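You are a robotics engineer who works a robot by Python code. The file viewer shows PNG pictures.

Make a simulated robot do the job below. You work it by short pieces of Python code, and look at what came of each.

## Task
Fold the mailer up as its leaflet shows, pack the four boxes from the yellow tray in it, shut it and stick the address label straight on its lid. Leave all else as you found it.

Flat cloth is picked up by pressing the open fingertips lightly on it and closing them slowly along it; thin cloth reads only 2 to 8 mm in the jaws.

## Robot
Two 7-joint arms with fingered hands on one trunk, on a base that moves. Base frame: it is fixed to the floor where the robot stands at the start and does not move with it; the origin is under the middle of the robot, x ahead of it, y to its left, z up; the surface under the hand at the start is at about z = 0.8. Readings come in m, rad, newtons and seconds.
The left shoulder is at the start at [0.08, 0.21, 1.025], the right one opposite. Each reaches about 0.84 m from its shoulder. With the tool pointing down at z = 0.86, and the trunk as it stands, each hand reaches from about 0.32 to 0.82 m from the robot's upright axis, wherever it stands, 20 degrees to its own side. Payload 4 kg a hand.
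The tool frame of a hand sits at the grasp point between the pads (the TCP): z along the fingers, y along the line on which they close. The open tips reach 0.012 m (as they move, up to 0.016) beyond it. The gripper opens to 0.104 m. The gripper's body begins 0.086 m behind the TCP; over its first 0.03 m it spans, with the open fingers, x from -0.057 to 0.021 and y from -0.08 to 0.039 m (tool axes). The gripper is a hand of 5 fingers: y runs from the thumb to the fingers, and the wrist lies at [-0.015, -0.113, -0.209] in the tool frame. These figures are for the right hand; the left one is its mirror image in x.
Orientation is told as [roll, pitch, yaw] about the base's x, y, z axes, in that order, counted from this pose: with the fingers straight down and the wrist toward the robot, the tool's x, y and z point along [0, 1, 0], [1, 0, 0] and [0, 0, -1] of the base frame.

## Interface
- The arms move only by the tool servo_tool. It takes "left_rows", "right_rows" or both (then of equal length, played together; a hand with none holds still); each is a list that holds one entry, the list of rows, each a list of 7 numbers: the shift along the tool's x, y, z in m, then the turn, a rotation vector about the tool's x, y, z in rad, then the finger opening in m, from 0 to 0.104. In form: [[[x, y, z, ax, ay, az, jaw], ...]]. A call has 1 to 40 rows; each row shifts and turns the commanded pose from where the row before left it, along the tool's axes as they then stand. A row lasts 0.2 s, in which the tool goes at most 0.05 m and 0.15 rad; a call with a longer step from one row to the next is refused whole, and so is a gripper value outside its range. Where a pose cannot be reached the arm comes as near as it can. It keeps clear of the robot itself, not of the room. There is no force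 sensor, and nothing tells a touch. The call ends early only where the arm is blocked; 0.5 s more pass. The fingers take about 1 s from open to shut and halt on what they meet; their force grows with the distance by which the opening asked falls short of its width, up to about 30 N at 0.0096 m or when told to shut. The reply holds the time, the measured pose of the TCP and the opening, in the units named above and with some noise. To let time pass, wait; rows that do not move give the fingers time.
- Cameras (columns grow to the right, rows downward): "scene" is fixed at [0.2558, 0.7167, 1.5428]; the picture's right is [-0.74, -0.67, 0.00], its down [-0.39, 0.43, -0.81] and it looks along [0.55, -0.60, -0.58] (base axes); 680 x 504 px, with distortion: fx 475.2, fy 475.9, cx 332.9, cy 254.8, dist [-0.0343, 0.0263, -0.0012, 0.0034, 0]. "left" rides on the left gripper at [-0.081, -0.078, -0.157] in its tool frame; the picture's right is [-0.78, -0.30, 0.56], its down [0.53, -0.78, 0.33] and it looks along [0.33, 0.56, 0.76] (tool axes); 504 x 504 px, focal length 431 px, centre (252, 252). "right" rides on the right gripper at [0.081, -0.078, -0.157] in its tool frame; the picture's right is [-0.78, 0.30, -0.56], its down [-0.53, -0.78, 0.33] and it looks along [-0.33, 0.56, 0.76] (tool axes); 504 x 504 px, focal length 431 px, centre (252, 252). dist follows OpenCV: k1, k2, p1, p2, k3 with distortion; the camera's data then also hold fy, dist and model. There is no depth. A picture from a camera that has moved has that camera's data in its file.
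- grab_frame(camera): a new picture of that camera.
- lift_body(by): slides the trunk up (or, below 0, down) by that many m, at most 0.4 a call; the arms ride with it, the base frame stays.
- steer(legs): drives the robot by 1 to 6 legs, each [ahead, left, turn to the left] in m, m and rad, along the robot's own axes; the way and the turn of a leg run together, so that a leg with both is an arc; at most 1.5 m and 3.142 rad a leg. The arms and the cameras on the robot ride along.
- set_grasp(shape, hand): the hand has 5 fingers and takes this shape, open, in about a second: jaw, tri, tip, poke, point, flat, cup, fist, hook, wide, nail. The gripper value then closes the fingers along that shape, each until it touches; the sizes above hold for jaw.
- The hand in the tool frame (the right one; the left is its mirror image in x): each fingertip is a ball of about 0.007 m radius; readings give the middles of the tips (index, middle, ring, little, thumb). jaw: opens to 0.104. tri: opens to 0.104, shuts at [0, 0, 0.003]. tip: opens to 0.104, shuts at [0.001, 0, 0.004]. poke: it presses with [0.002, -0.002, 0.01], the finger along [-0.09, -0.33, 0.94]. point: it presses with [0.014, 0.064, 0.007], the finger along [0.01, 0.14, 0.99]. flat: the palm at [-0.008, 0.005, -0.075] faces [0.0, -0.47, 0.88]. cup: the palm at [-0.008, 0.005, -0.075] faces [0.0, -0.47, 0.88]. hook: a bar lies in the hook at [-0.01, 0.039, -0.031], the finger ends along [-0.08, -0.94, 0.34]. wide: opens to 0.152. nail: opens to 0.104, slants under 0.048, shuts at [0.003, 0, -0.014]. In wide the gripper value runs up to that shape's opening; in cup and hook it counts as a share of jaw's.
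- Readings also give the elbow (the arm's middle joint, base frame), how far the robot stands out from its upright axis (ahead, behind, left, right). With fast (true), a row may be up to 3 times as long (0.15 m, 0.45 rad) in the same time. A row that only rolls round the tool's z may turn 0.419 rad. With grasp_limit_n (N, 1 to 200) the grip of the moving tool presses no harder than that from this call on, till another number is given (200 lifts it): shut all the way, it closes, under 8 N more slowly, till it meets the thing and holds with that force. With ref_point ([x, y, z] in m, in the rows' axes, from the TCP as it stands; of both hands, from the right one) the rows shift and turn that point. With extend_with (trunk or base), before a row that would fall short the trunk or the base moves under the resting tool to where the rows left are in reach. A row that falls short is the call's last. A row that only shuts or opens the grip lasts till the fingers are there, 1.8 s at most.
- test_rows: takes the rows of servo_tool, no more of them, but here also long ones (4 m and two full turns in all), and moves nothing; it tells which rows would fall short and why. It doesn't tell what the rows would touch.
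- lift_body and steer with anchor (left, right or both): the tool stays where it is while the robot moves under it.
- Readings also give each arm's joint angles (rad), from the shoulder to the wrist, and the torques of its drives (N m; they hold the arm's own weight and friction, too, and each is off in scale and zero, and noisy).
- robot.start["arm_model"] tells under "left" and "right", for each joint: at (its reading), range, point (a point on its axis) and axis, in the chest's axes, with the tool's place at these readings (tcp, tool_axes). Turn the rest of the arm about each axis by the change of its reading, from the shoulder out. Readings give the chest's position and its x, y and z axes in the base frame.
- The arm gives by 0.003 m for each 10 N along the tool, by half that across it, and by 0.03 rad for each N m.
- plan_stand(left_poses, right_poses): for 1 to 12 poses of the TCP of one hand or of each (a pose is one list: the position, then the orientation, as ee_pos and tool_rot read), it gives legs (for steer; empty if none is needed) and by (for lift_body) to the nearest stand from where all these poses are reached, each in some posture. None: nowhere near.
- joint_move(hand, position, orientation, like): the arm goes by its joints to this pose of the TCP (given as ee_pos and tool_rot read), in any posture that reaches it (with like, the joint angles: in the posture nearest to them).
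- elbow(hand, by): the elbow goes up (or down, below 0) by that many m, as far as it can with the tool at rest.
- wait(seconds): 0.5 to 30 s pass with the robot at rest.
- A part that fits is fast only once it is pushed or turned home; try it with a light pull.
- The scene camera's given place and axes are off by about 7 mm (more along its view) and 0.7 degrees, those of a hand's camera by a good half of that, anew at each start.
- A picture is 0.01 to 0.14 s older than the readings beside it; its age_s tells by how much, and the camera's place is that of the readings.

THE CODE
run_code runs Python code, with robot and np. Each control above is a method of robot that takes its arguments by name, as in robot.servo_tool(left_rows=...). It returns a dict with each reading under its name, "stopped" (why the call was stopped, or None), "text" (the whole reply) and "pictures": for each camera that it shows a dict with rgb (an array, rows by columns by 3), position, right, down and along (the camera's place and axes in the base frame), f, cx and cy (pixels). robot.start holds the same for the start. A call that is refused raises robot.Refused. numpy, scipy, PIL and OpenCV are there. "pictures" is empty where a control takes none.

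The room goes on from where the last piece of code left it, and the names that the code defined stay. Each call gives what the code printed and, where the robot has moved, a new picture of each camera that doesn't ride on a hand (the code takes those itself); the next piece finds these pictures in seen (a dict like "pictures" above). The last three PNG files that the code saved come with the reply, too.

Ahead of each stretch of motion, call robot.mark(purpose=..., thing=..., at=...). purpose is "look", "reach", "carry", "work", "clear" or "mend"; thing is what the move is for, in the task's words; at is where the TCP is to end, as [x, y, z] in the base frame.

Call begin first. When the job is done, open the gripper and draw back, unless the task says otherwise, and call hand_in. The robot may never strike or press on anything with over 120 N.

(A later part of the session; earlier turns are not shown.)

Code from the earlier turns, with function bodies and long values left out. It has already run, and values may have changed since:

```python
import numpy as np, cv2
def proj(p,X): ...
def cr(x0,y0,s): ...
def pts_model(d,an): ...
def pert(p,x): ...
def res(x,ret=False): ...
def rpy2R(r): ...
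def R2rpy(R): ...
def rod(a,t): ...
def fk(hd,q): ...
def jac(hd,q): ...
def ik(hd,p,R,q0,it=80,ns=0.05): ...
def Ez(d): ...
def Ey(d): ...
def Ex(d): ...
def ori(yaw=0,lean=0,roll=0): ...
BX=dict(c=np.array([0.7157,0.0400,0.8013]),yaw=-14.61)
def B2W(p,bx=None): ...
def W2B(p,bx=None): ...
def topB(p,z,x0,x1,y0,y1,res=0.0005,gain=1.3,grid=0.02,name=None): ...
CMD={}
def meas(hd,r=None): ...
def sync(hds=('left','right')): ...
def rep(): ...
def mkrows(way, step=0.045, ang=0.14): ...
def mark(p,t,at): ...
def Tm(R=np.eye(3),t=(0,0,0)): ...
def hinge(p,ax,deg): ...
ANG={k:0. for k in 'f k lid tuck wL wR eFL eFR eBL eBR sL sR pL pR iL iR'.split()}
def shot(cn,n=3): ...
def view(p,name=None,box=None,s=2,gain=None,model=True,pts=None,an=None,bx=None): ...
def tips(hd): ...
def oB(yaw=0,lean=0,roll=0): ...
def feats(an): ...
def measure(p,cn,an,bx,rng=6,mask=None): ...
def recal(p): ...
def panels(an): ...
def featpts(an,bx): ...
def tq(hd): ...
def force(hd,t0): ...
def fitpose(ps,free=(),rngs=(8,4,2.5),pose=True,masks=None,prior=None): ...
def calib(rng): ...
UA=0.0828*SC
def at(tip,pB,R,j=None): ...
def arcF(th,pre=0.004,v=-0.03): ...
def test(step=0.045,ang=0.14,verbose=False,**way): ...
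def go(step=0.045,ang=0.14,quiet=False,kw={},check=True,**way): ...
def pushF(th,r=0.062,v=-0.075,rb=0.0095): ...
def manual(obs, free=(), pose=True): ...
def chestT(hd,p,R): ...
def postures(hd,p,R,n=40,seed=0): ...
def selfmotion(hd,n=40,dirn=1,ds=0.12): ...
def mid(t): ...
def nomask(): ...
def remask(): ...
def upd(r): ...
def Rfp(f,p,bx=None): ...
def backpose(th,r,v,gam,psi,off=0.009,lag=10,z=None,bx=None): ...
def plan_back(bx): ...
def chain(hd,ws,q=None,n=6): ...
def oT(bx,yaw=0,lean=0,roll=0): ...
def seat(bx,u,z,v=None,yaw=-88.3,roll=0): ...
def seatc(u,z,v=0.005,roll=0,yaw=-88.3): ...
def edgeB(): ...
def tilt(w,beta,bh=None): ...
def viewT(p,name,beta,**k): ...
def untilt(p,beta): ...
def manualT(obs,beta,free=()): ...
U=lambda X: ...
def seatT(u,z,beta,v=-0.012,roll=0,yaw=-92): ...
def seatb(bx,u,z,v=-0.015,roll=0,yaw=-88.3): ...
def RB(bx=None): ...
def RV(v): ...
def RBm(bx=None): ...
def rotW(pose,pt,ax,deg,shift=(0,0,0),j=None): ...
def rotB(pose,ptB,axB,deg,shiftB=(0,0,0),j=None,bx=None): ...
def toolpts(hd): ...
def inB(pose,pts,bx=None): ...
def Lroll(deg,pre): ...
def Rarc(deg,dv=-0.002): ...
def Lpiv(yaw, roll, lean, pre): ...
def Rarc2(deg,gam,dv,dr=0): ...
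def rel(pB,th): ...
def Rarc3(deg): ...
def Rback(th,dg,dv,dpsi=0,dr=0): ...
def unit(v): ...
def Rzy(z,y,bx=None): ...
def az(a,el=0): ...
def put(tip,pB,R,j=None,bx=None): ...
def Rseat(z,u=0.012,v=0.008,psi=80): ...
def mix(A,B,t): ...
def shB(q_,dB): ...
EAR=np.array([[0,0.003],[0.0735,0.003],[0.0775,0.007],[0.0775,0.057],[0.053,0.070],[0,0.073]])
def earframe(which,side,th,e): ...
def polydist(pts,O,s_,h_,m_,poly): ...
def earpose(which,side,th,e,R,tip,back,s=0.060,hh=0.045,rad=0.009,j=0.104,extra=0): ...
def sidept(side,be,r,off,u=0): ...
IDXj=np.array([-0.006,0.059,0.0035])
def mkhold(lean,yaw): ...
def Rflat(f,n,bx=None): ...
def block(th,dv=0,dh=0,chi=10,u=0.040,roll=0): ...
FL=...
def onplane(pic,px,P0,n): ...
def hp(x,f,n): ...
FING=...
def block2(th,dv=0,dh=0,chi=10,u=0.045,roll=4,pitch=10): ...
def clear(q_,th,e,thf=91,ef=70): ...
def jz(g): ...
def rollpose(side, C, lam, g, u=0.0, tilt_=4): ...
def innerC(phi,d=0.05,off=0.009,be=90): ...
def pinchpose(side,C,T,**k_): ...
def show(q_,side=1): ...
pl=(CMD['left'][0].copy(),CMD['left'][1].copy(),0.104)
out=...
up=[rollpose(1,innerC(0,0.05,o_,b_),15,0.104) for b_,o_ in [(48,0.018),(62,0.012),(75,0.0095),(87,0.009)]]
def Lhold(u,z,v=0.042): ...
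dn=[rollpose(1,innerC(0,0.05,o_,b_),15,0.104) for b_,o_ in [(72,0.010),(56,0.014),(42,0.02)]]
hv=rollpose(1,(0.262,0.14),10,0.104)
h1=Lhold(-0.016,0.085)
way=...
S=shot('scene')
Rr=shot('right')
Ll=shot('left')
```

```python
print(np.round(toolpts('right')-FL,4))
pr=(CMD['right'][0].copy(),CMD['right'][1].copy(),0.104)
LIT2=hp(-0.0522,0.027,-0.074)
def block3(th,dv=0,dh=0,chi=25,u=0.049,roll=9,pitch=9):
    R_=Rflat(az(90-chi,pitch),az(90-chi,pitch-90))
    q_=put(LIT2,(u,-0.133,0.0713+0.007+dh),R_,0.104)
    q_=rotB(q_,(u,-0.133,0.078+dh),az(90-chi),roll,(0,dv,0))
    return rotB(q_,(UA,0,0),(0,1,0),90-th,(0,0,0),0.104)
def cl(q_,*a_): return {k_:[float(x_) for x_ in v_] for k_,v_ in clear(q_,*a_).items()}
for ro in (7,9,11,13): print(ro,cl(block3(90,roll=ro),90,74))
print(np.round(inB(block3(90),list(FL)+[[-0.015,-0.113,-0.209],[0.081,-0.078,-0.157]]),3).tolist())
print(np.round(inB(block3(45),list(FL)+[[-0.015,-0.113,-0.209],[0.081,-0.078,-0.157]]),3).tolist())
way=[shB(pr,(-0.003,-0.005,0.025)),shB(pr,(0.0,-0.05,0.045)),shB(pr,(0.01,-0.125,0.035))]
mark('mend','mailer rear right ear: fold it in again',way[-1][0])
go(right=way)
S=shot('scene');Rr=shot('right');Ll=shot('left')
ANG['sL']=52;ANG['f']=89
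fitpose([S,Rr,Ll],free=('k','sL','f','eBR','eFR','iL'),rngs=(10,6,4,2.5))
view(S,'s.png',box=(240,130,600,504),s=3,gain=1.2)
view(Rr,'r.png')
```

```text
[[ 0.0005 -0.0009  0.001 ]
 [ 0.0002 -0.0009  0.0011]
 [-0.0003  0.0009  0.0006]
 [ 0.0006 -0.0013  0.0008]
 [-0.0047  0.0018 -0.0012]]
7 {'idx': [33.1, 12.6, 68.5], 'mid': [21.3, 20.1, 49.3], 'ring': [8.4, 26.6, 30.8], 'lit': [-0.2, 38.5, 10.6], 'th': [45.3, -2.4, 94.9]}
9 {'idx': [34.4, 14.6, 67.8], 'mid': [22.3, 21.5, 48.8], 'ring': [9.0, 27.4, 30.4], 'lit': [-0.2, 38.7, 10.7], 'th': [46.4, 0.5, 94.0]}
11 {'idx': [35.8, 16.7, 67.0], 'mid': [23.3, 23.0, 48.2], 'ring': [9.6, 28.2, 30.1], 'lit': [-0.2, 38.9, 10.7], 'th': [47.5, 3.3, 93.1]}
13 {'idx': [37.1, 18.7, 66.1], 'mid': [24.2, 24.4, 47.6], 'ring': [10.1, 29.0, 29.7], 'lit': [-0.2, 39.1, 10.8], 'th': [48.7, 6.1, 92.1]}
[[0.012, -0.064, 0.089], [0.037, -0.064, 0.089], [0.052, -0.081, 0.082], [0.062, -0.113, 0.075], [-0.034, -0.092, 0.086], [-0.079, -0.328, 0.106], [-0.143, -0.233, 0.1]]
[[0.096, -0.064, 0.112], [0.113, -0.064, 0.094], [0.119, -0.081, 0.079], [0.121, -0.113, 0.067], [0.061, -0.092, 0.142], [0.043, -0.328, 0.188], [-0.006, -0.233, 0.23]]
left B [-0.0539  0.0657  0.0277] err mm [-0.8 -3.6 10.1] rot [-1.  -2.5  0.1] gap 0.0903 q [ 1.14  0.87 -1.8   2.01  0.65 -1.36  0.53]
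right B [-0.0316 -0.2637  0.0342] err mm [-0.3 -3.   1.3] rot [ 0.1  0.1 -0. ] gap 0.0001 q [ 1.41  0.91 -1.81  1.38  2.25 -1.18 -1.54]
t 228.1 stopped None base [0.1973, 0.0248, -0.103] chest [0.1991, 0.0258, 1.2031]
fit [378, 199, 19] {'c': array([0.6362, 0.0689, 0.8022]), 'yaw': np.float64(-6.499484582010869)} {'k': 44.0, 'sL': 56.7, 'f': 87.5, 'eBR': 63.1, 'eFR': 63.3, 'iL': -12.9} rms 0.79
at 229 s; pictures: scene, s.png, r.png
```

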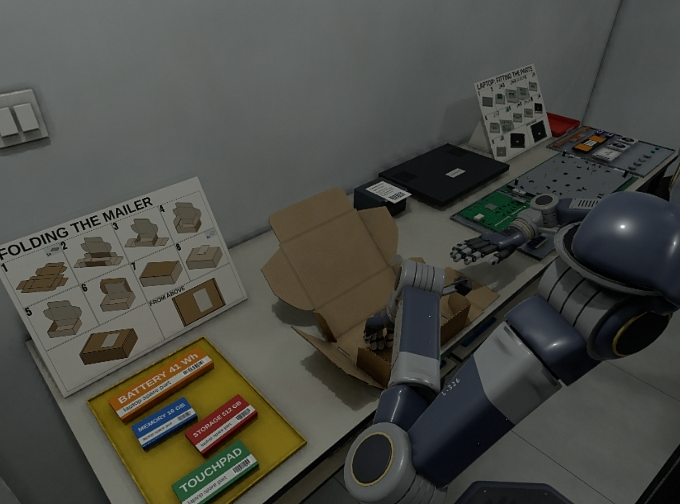

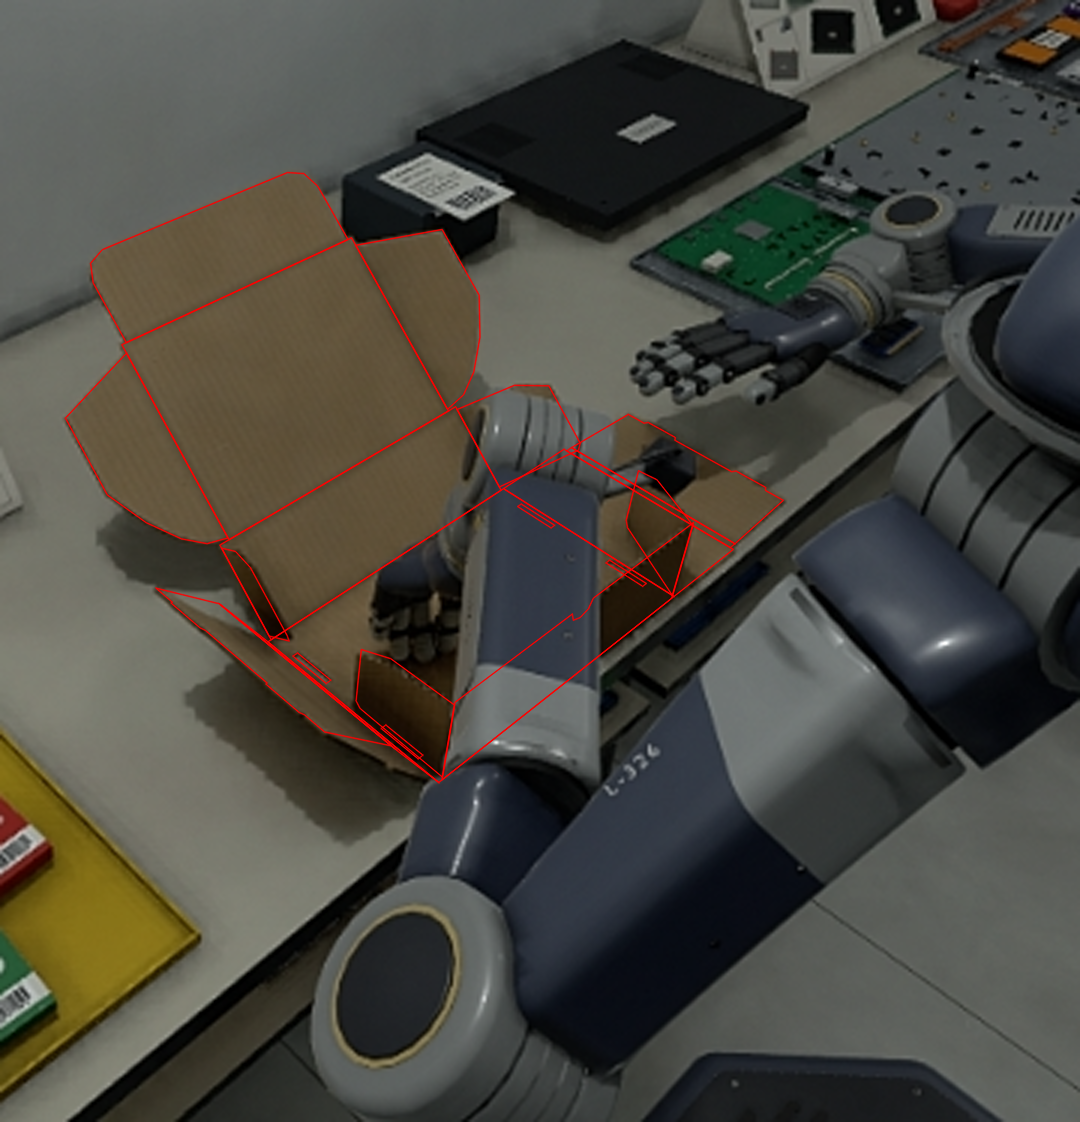

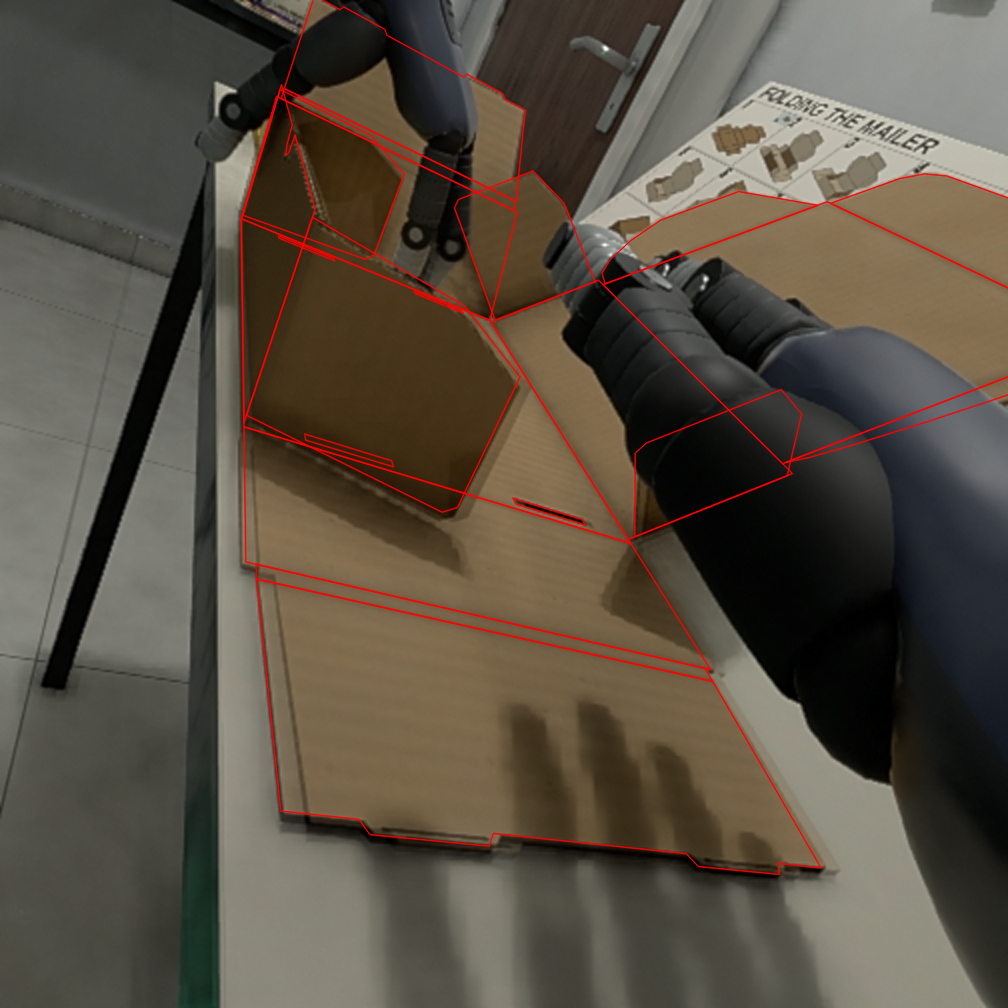

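```python
ANG['sL']=50;ANG['iL']=2
kw3=dict(pitch=12,roll=12.5)
pr=(CMD['right'][0].copy(),CMD['right'][1].copy(),0.104)
b0=block3(44,dv=-0.085,dh=0.013,u=0.042,pitch=10,roll=9)
way=[shB(mix(pr,b0,0.5),(0,-0.01,0.012)),b0,block3(44,dv=-0.035,dh=0.011,u=0.043,pitch=10,roll=9),block3(44,dv=-0.003,dh=0.009,u=0.047,pitch=11,roll=10),block3(46,dv=-0.003,dh=-0.001,pitch=12,roll=11)]
way+=[block3(t_,dv=v_,dh=d_,**kw3) for t_,v_,d_ in [(52,-0.001,-0.0035),(60,0.001,-0.0065),(68,0.003,-0.010),(76,0.004,-0.014),(83,0.005,-0.0175),(90,0.005,-0.0205)]]
for q_,t_ in zip(way,(44,44,44,44,46,52,60,68,76,83,90)): print(cl(q_,t_,65,88,64))
print(test(right=way,verbose=True))
```

```text
{'idx': [48.1, 93.0, 95.9], 'mid': [32.0, 100.7, 71.8], 'ring': [37.5, 109.8, 64.4], 'lit': [66.0, 126.9, 79.4], 'th': [95.5, 100.0, 145.3]}
{'idx': [34.7, 126.4, 41.7], 'mid': [24.7, 131.6, 18.7], 'ring': [27.5, 135.3, 14.2], 'lit': [52.5, 141.1, 43.0], 'th': [60.4, 118.9, 86.0]}
{'idx': [44.0, 121.1, 58.0], 'mid': [30.2, 121.3, 37.6], 'ring': [18.3, 123.4, 18.2], 'lit': [12.2, 127.9, 4.5], 'th': [57.4, 111.4, 88.8]}
{'idx': [46.6, 118.3, 66.8], 'mid': [33.8, 117.5, 48.0], 'ring': [19.9, 117.3, 29.6], 'lit': [9.5, 118.8, 9.7], 'th': [57.1, 107.1, 92.8]}
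{'idx': [38.3, 105.0, 66.1], 'mid': [24.7, 104.7, 47.0], 'ring': [10.7, 104.8, 28.7], 'lit': [-0.6, 106.8, 9.2], 'th': [51.4, 93.4, 93.2]}
{'idx': [37.8, 92.8, 66.7], 'mid': [23.7, 92.6, 47.7], 'ring': [9.5, 93.0, 29.7], 'lit': [-2.8, 95.3, 11.1], 'th': [51.5, 81.3, 93.6]}
{'idx': [36.4, 74.7, 67.9], 'mid': [21.7, 75.2, 49.0], 'ring': [7.7, 76.5, 31.1], 'lit': [-5.5, 80.0, 13.2], 'th': [50.9, 61.4, 94.9]}
{'idx': [35.0, 56.2, 69.2], 'mid': [19.7, 57.3, 50.4], 'ring': [5.4, 59.6, 32.6], 'lit': [-6.7, 64.6, 15.8], 'th': [50.3, 39.5, 96.3]}
{'idx': [33.2, 36.3, 70.2], 'mid': [17.3, 39.1, 51.6], 'ring': [2.5, 42.6, 33.7], 'lit': [-6.6, 49.9, 18.4], 'th': [49.7, 16.4, 97.5]}
{'idx': [32.0, 19.2, 71.2], 'mid': [15.6, 24.0, 52.7], 'ring': [-0.1, 28.7, 35.0], 'lit': [-6.5, 38.7, 21.0], 'th': [49.4, -3.0, 98.6]}
{'idx': [30.9, 5.5, 71.9], 'mid': [14.0, 11.2, 53.2], 'ring': [-2.4, 17.4, 35.9], 'lit': [-6.5, 30.6, 23.1], 'th': [49.2, -9.7, 99.4]}
16 rows: every row is in reach
True
at 231 s; pictures: scene
```

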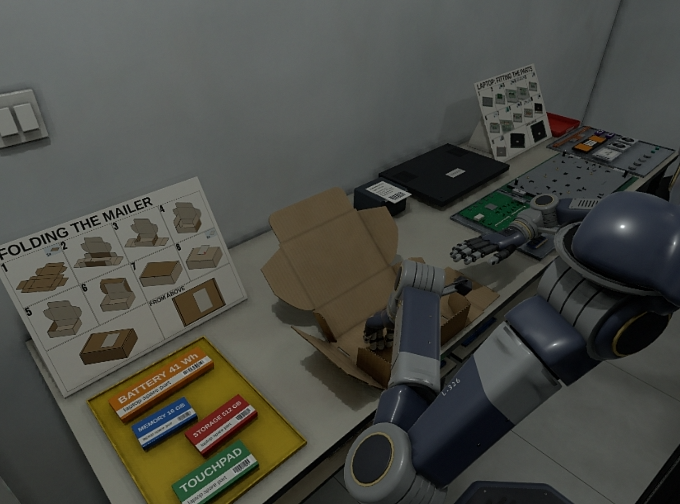

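```python
mark('mend','mailer back wall: draw it upright again and hold both walls by the right ears',way[-1][0])
go(right=way,check=False)
print(tq('right'));print(np.round([W2B(p_) for p_ in tips('right')],4));print(np.round(toolpts('right')-FL,4))
S=shot('scene',1);Rr=shot('right',1);ANG['k']=90;ANG['eBR']=76;ANG['eFR']=68;ANG['eBL']=88
fitpose([S,Rr],free=('k','f'),rngs=(8,4,2.5))
print(cl(meas('right'),ANG['k'],76,ANG['f'],68))
view(S,'s.png',box=(240,130,600,504),s=3,gain=1.2)
view(Rr,'r.png')
```

```text
left B [-0.056   0.0653  0.0279] err mm [-1.9 -3.  10.3] rot [-1.  -2.8  0.1] gap 0.0941 q [ 1.14  0.87 -1.8   2.    0.65 -1.36  0.52]
right B [-0.0164 -0.1113  0.0101] err mm [ 0.7 -2.  17.1] rot [ 0.2  0.2 -0.4] gap 0.0001 q [ 1.4   0.59 -1.98  1.51  2.11 -0.66 -1.5 ]
t 235.1 stopped None base [0.1974, 0.0248, -0.103] chest [0.1971, 0.0262, 1.2035]
[-1.88  7.07 -5.5  -6.36 -3.5   0.2  -0.56]
[[ 0.0141 -0.0616  0.0908]
 [ 0.0389 -0.0619  0.0892]
 [ 0.0548 -0.0782  0.0825]
 [ 0.0625 -0.1099  0.0745]
 [-0.0297 -0.0894  0.0907]]
[[ 0.0005 -0.0009  0.001 ]
 [ 0.0002 -0.0009  0.0011]
 [-0.0003  0.0009  0.0006]
 [ 0.0009  0.0013 -0.0012]
 [-0.0014  0.0025 -0.0016]]
fit [308, 81] {'c': array([0.6377, 0.0666, 0.8022]), 'yaw': np.float64(-5.7952939118115685)} {'k': 91.5, 'f': 91.2} rms 0.82
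{'idx': [35.3, 12.4, 68.5], 'mid': [22.3, 18.5, 49.9], 'ring': [8.2, 21.6, 32.1], 'lit': [-2.3, 30.2, 13.3], 'th': [47.8, -1.4, 94.6]}
at 235 s; pictures: scene, s.png, r.png
```

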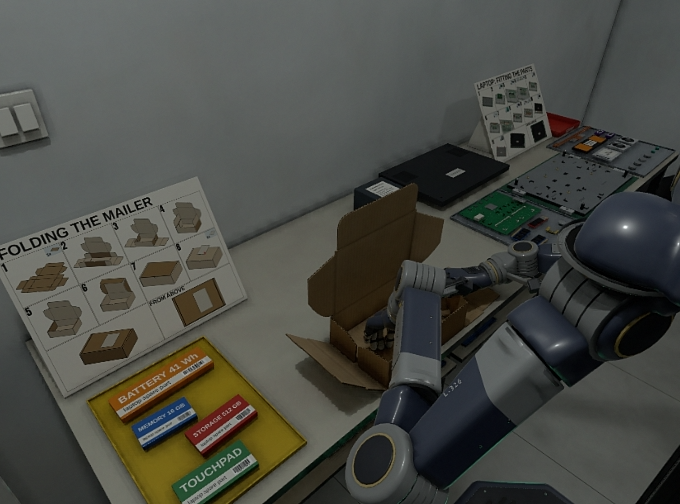

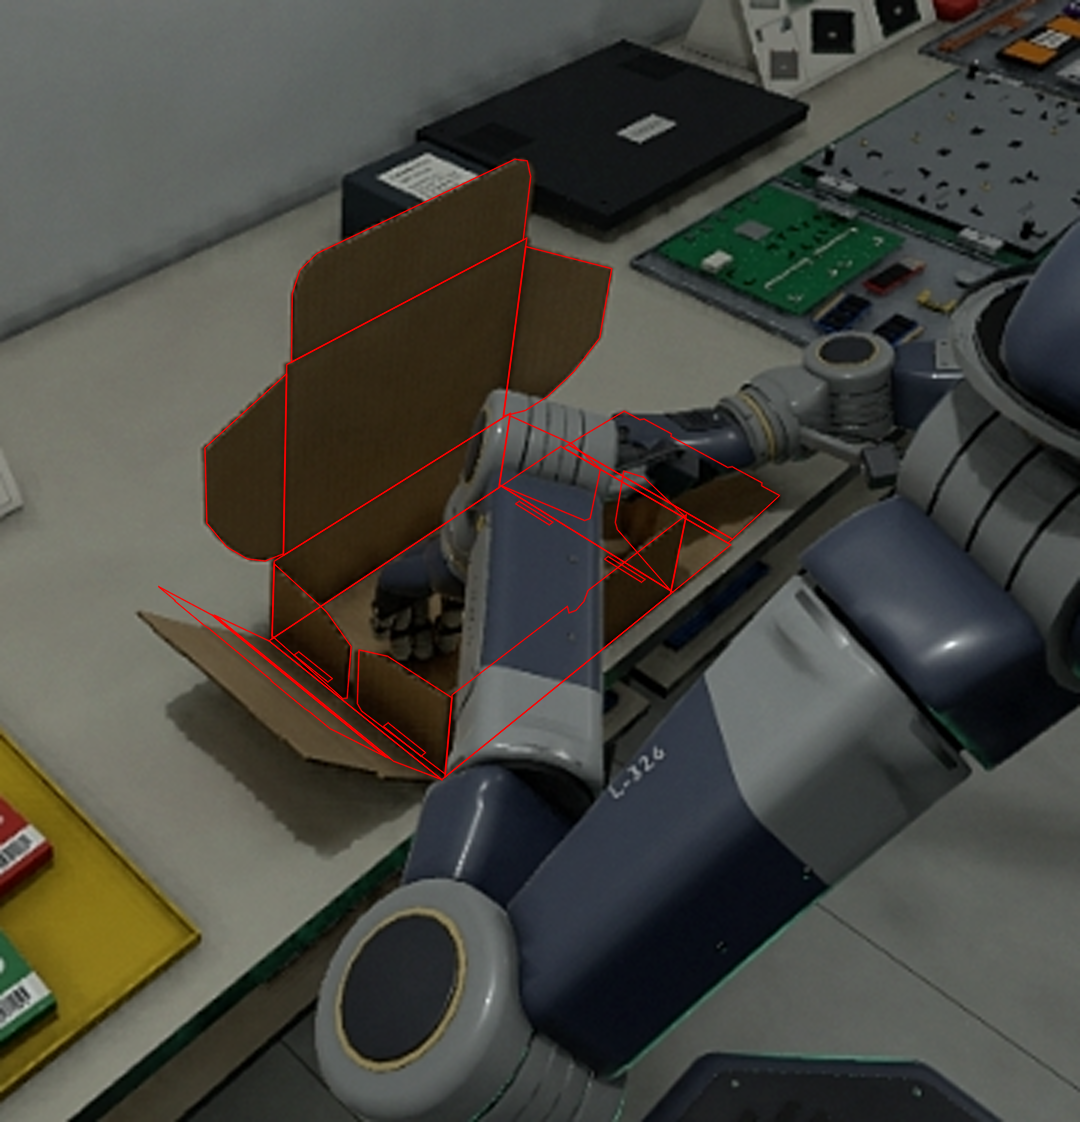

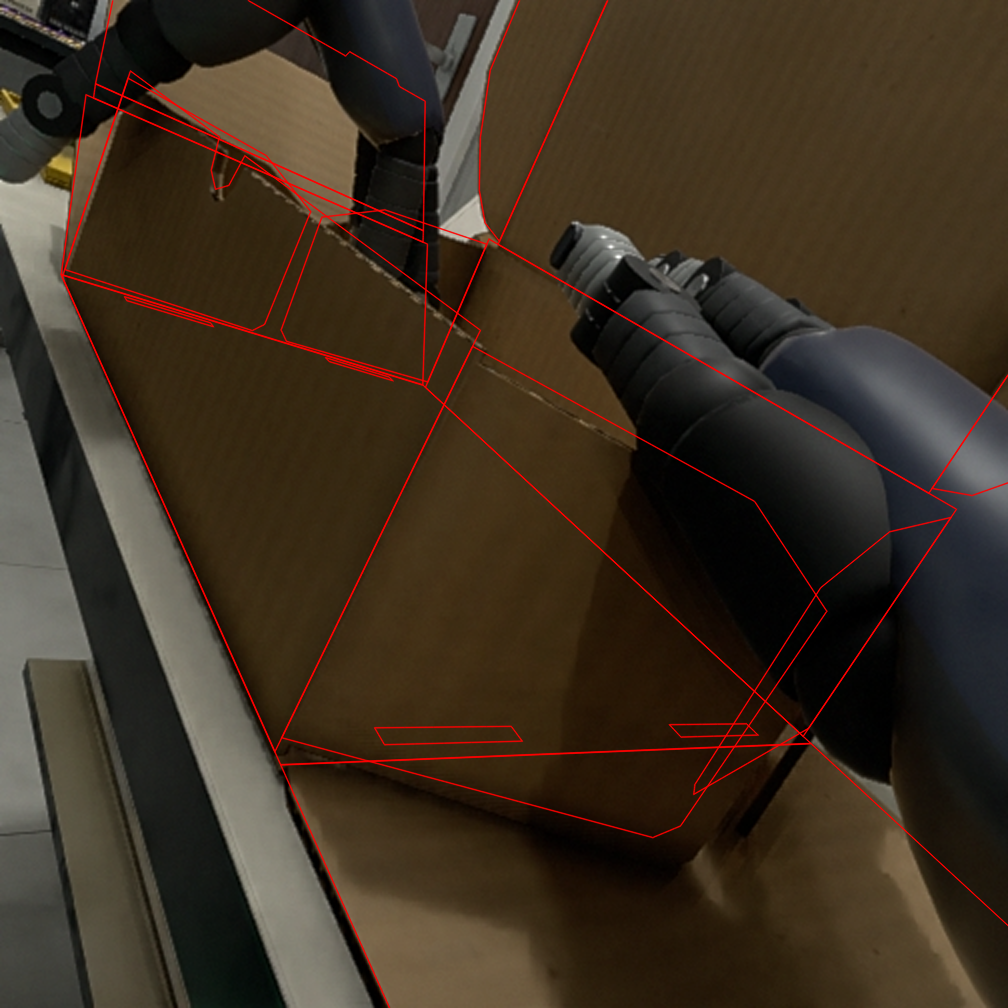

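```python
Rr=shot('right',1);S=shot('scene',1)
for e_ in (56,60,64,68):
    for wh,th_ in (('k',91.5),('f',91.2)):
        O,s_,h_,m_=earframe(wh,-1,th_,e_)
        print(wh,e_,np.round([proj(Rr,B2W(O+a_*s_+b_*h_))*2 for a_,b_ in EAR[1:3]]).astype(int).reshape(-1,2).tolist(),end=' ')
    print()
pm=meas('right')
for e_ in (56,60,64):
    for nm,wh in (('lit','k'),('ring','k'),('th','f')):
        A_,B_,r_=FING[nm];a_,b_=inB(pm,[A_,B_]);O,s_,h_,m_=earframe(wh,-1,91.4,e_)
        t_=((O-a_)@m_)/((b_-a_)@m_);P=a_+t_*(b_-a_)
        print(e_,nm,'t',round(t_,2),'s',round((P-O)@s_,4),'h',round((P-O)@h_-r_,4),end=' | ')
    print()
fitpose([S],free=('k',),rngs=(4,2.5),pose=False)
view(Rr,'r.png',model=False,gain=1.6)
```

```text
k 56 [[812, 873], [821, 870]] f 56 [[686, 903], [718, 895]] 
k 60 [[789, 858], [796, 854]] f 60 [[680, 881], [710, 872]] 
k 64 [[766, 842], [772, 837]] f 64 [[672, 860], [701, 849]] 
k 68 [[745, 826], [749, 820]] f 68 [[663, 839], [691, 828]] 
56 lit t 0.17 s 0.0662 h 0.068 | 56 ring t -0.36 s 0.1057 h 0.073 | 56 th t 0.0 s 0.037 h 0.0684 | 
60 lit t 0.31 s 0.0565 h 0.0677 | 60 ring t -0.19 s 0.0929 h 0.0733 | 60 th t 0.05 s 0.0362 h 0.0689 | 
64 lit t 0.42 s 0.0494 h 0.0674 | 64 ring t -0.06 s 0.0832 h 0.0736 | 64 th t 0.09 s 0.0356 h 0.0694 | 
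fit [193] {'c': array([0.6377, 0.0666, 0.8022]), 'yaw': np.float64(-5.795293914749836)} {'k': 84.1} rms 0.84
at 238 s; pictures: r.png
```

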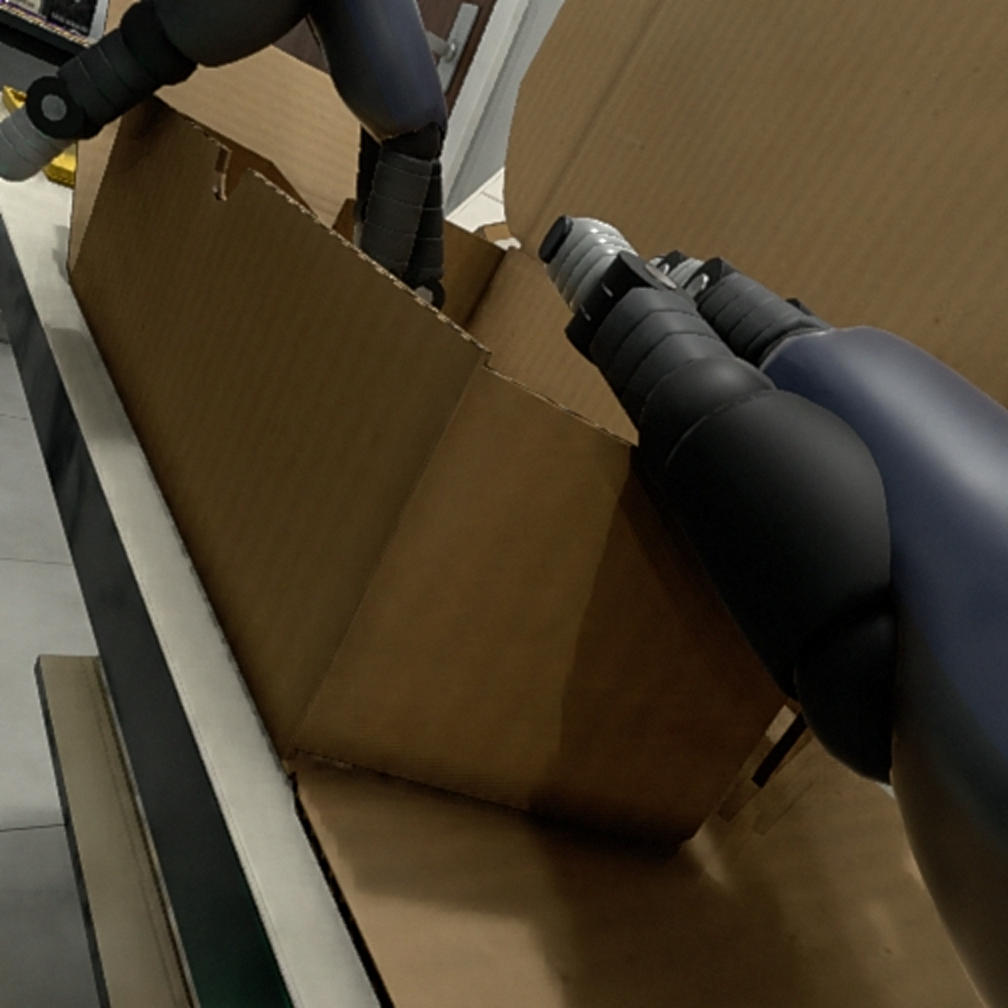

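```python
upd(robot.wait(seconds=0.5))
rep();print(tq('right'));print(np.round(toolpts('right')-FL,4));print(np.round([W2B(p_) for p_ in tips('right')],4))
S=shot('scene',1);Rr=shot('right',1)
ANG['k']=80;ANG['eBR']=67;ANG['eFR']=66
fitpose([S,Rr],free=('k','f'),rngs=(10,6,4,2.5))
print(cl(meas('right'),ANG['k'],67,ANG['f'],66))
view(Rr,'r.png',gain=1.6)
```

```text
left B [-0.0568  0.0677  0.0276] err mm [-1.8 -3.4 10. ] rot [-1.1 -2.9  0.2] gap 0.0967 q [ 1.14  0.87 -1.8   2.    0.65 -1.36  0.52]
right B [-0.0224 -0.1064  0.0074] err mm [-2.3  0.6 14.4] rot [-0.1 -0.6 -0. ] gap 0.0001 q [ 1.41  0.58 -1.99  1.5   2.11 -0.67 -1.53]
t 240.0 stopped None base [0.1973, 0.0248, -0.103] chest [0.197, 0.0262, 1.203]
[ 0.39  6.61 -1.69 -4.03 -2.3   0.92 -0.11]
[[ 0.0005 -0.0009  0.001 ]
 [ 0.0002 -0.0009  0.0011]
 [-0.0003  0.0009  0.0006]
 [-0.0006 -0.0001  0.0009]
 [ 0.0023  0.0006 -0.0025]]
[[ 0.0072 -0.0566  0.0884]
 [ 0.032  -0.0571  0.0871]
 [ 0.0479 -0.0735  0.0807]
 [ 0.0565 -0.1053  0.0701]
 [-0.041  -0.0844  0.088 ]]
fit [100, 77] {'c': array([0.6372, 0.0649, 0.8022]), 'yaw': np.float64(-6.317547653067355)} {'k': 81.8, 'f': 91.9} rms 0.89
{'idx': [44.3, 11.8, 88.5], 'mid': [26.8, 17.5, 69.0], 'ring': [9.7, 19.8, 50.0], 'lit': [-4.0, 25.6, 29.9], 'th': [62.4, -4.9, 115.8]}
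at 240 s; pictures: scene, r.png
```

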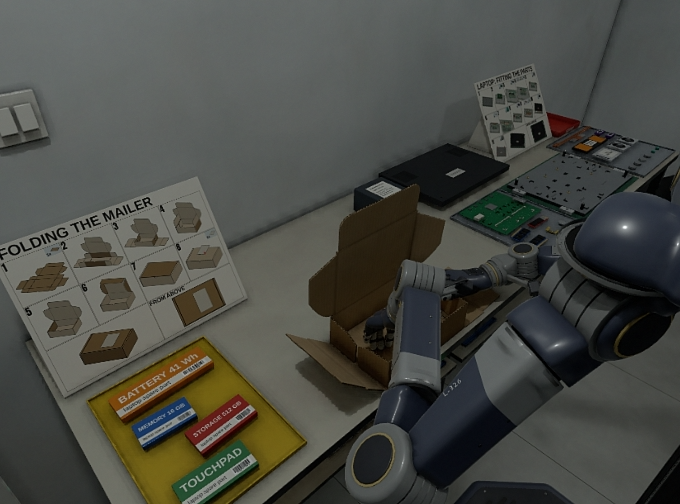

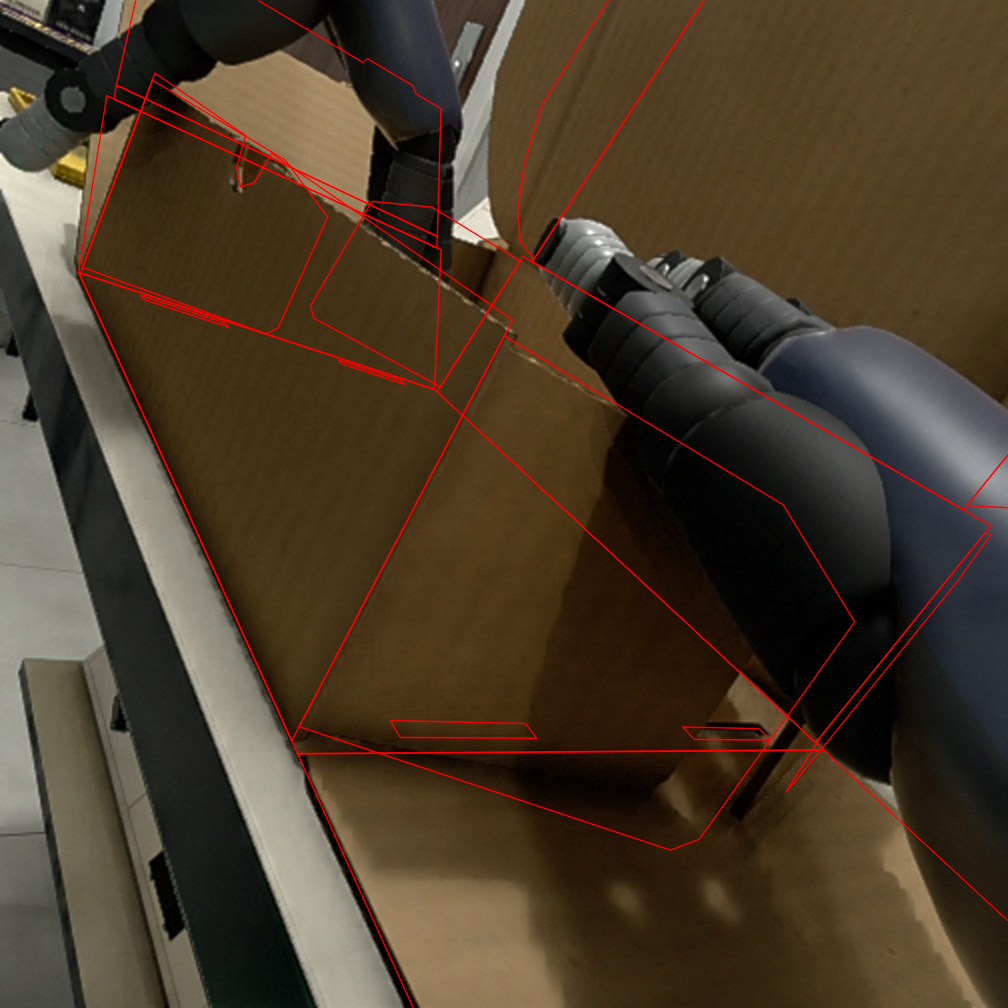

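```python
def kquick(pic):
    im=pic['rgb'].astype(float);best=0
    for th_ in range(64,98,2):
        t_=np.radians(th_);w_=np.array([np.cos(t_),0,np.sin(t_)]);n_=np.array([-np.sin(t_),0,np.cos(t_)]);ok=0
        for r_ in (0.165,0.18,0.195):
            P=np.array([UA,-0.1145,0])+r_*w_+0.060*(np.array([0,-0.82,0])+0.574*n_)-0.002*n_
            x_,y_=np.round(np.ravel(proj(pic,B2W(P)))).astype(int);c_=im[y_,x_]
            ok+=(c_[0]-c_[2])/c_.sum()>0.12
        if ok==3: best=th_
    return best
S=shot('scene',1);Ll=shot('left',1);ANG['k']=91.5;ANG['sL']=41;ANG['iL']=2
fitpose([S,Ll],free=('k',),rngs=(4,2.5));k0=kquick(S);print('k0',k0)
pl=(CMD['left'][0].copy(),CMD['left'][1].copy(),0.104)
hv=rollpose(1,(0.267,0.13),12,0.104)
out=[shB(pl,(-0.002,0,0.02)),shB(pl,(-0.012,0.005,0.068)),shB(mix(pl,hv,0.3),(-0.015,-0.01,0.085)),shB(mix(pl,hv,0.65),(-0.005,0,0.06)),shB(hv,(0,0,0.008)),rollpose(1,(0.267,0.09),15,0.104),rollpose(1,(0.247,0.075),15,0.104)]
up=[rollpose(1,innerC(0,0.05,o_,b_),15,0.104) for b_,o_ in [(50,0.017),(68,0.011),(88,0.009)]]
r1=[rollpose(1,innerC(15),17,0.098),rollpose(1,innerC(32),22,0.085),pinchpose(1,innerC(50),(0.147,0.070)),pinchpose(1,innerC(68),(0.139,0.062)),pinchpose(1,innerC(85),(0.136,0.058))]
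r2=[pinchpose(1,innerC(p_,0.048),(0.1355,z_)) for p_,z_ in [(102,0.054),(120,0.048),(136,0.042)]]
ok=test(left=out+up+r1+r2,verbose=True)
if ok and k0>=86:
    mark('work','mailer left side wall: raise it and roll the inner panel over the ears',r2[-1][0])
    go(left=out+up,check=False)
    k1=kquick(shot('scene',1));print('k1',k1)
    if k1>=82:
        go(left=r1+r2,check=False)
        ANG['sL']=90;ANG['pL']=68;ANG['iL']=68
print(tq('left'),tq('right'));print(np.round([W2B(p_) for p_ in tips('left')],4))
S=shot('scene',1);Rr=shot('right',1);Ll=shot('left',1);print('k2',kquick(S))
view(S,'s.png',box=(240,130,600,504),s=3,gain=1.2)
view(Rr,'r.png');view(Ll,'l.png')
```

```text
fit [341, 42] {'c': array([0.6397, 0.0657, 0.8022]), 'yaw': np.float64(-5.918039394596974)} {'k': 90.0} rms 0.85
k0 90
34 rows: every row is in reach
left B [-0.0138  0.1962  0.1203] err mm [-2.6 -1.   0.9] rot [-0.4 -0.3  0.4] gap 0.1008 q [ 1.31  0.99 -1.28  1.43  1.86 -1.63 -1.5 ]
right B [-0.0202 -0.111   0.0072] err mm [ 1.9 -4.6 14.2] rot [ 0.4 -1.  -0.3] gap 0.0001 q [ 1.43  0.57 -1.98  1.49  2.12 -0.69 -1.55]
t 249.4 stopped None base [0.1974, 0.0247, -0.103] chest [0.2, 0.0258, 1.2034]
k1 96
left B [-0.0117  0.1083  0.0523] err mm [-0.2  0.1 -0.3] rot [-0.3 -0.4 -0.1] gap 0.0397 q [ 1.23  0.85 -1.45  1.59  1.6  -1.39 -1.36]
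right B [-0.0203 -0.1074 -0.007 ] err mm [ 1.8 -1.   0. ] rot [-0.1  0.2 -0. ] gap 0.0001 q [ 1.41  0.56 -1.98  1.46  2.12 -0.69 -1.55]
t 252.3 stopped None base [0.1974, 0.0248, -0.103] chest [0.204, 0.0263, 1.2031]
[ 1.36  6.59  3.11  4.47  1.09  0.37 -0.11] [ 0.66  4.8   2.48  6.08  0.77 -0.27  0.02]
[[-0.0177  0.0821  0.0529]
 [-0.0002  0.082   0.0544]
 [ 0.017   0.08    0.0588]
 [ 0.0302  0.0808  0.0721]
 [-0.0128  0.1311  0.0464]]
k2 96
at 252 s; pictures: scene, s.png, r.png, l.png
```

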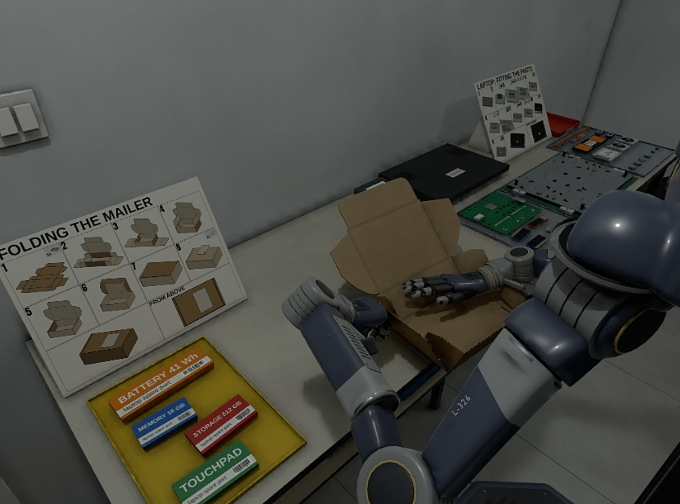

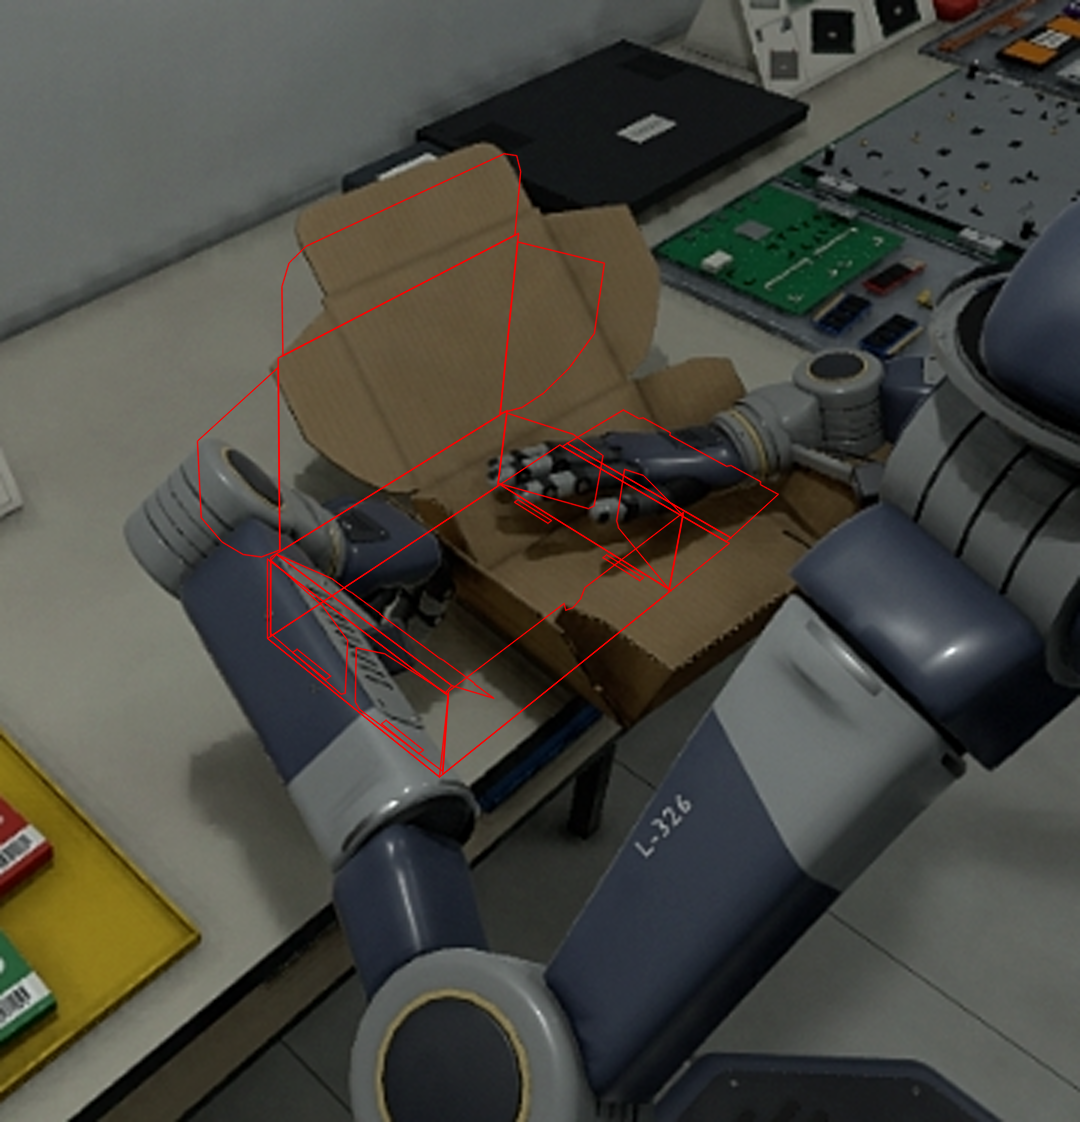

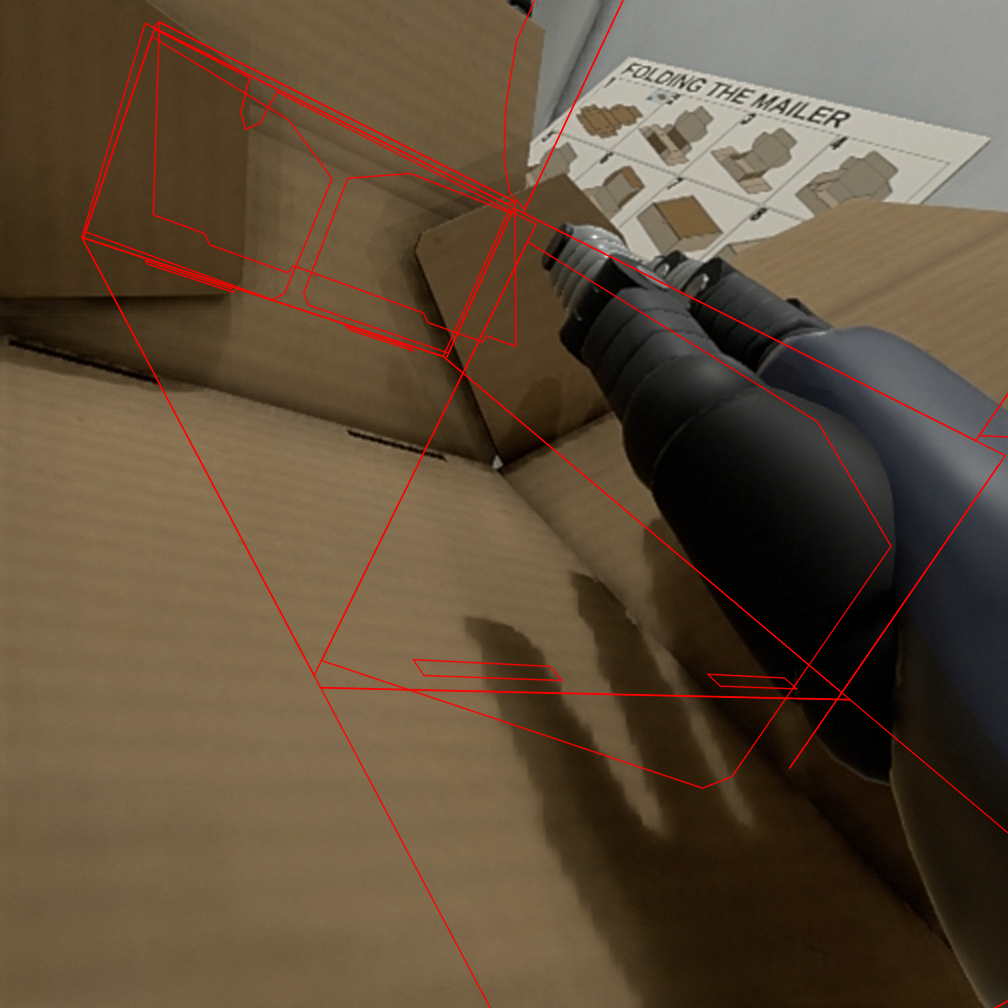

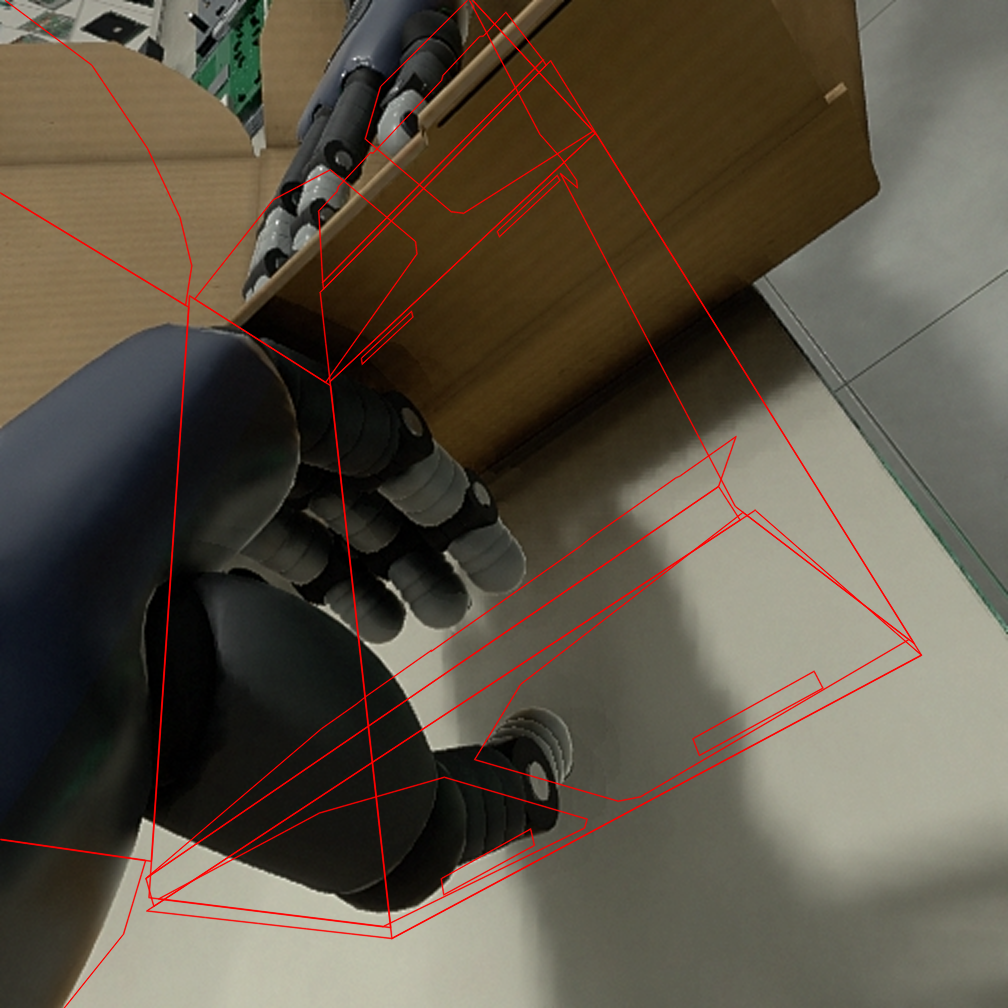

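```python
from scipy.optimize import least_squares
S=shot('scene');Rr=shot('right');Ll=shot('left')
def fitpts(obs,free=(),pose=True):
    # obs: (pic,panel,vertex index,(px,py))
    x0=([BX['c'][0],BX['c'][1],BX['yaw']/100] if pose else [])+[ANG[k_]/100 for k_ in free]
    def unpack(x_):
        bx={'c':np.array([x_[0],x_[1],BX['c'][2]]),'yaw':x_[2]*100} if pose else BX
        an=dict(ANG)
        for i_,k_ in enumerate(free): an[k_]=x_[(3 if pose else 0)+i_]*100
        return bx,an
    def res(x_):
        bx,an=unpack(x_);P=panels(an)
        return np.concatenate([np.ravel(proj(p_,B2W(np.array(P[n_][i_]),bx)))-np.array(px) for p_,n_,i_,px in obs])
    s_=least_squares(res,x0);bx,an=unpack(s_.x)
    BX.update(bx);ANG.update(an);print(BX,{k_:round(an[k_],1) for k_ in free},np.round(s_.fun,1))
sc=lambda x_,y_:(240+x_/3,130+y_/3)
ANG.update(k=45,f=66,sL=55,pL=5,iL=5,eBL=70,eFL=70,eBR=63,eFR=70,lid=-1)
fitpts([(S,'f',8,sc(625,725)),(S,'f',7,sc(672,668)),(S,'wR',5,sc(628,207)),(S,'lid',1,sc(538,210)),(S,'wL',5,sc(272,372)),(S,'k',1,sc(632,380)),(Rr,'k',3,(249,232))],free=('k','f'))
fitpose([S],free=('k','f'),rngs=(6,4,2.5))
view(S,'s.png',box=(300,150,600,420),s=4,gain=1.3)
view(Rr,'r.png');view(Ll,'l.png')
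print(edgeB())
```

```text
{'c': array([ 0.5608, -0.0534,  0.8022]), 'yaw': np.float64(-11.258109172101259)} {'k': np.float64(42.8), 'f': np.float64(71.9)} [-0.3 -0.4 -0.7  0.7 -0.6 -0.7 -0.3  0.2 -1.  -2.4  0.5 -1.1 -1.9  2.2]
fit [319] {'c': array([ 0.5619, -0.052 ,  0.8022]), 'yaw': np.float64(-10.344775982852005)} {'k': 45.5, 'f': 71.5} rms 0.69
[[-0.0475  0.1662 -0.0022]
 [-0.0285 -0.0336 -0.0022]]
at 252 s; pictures: s.png, r.png, l.png
```

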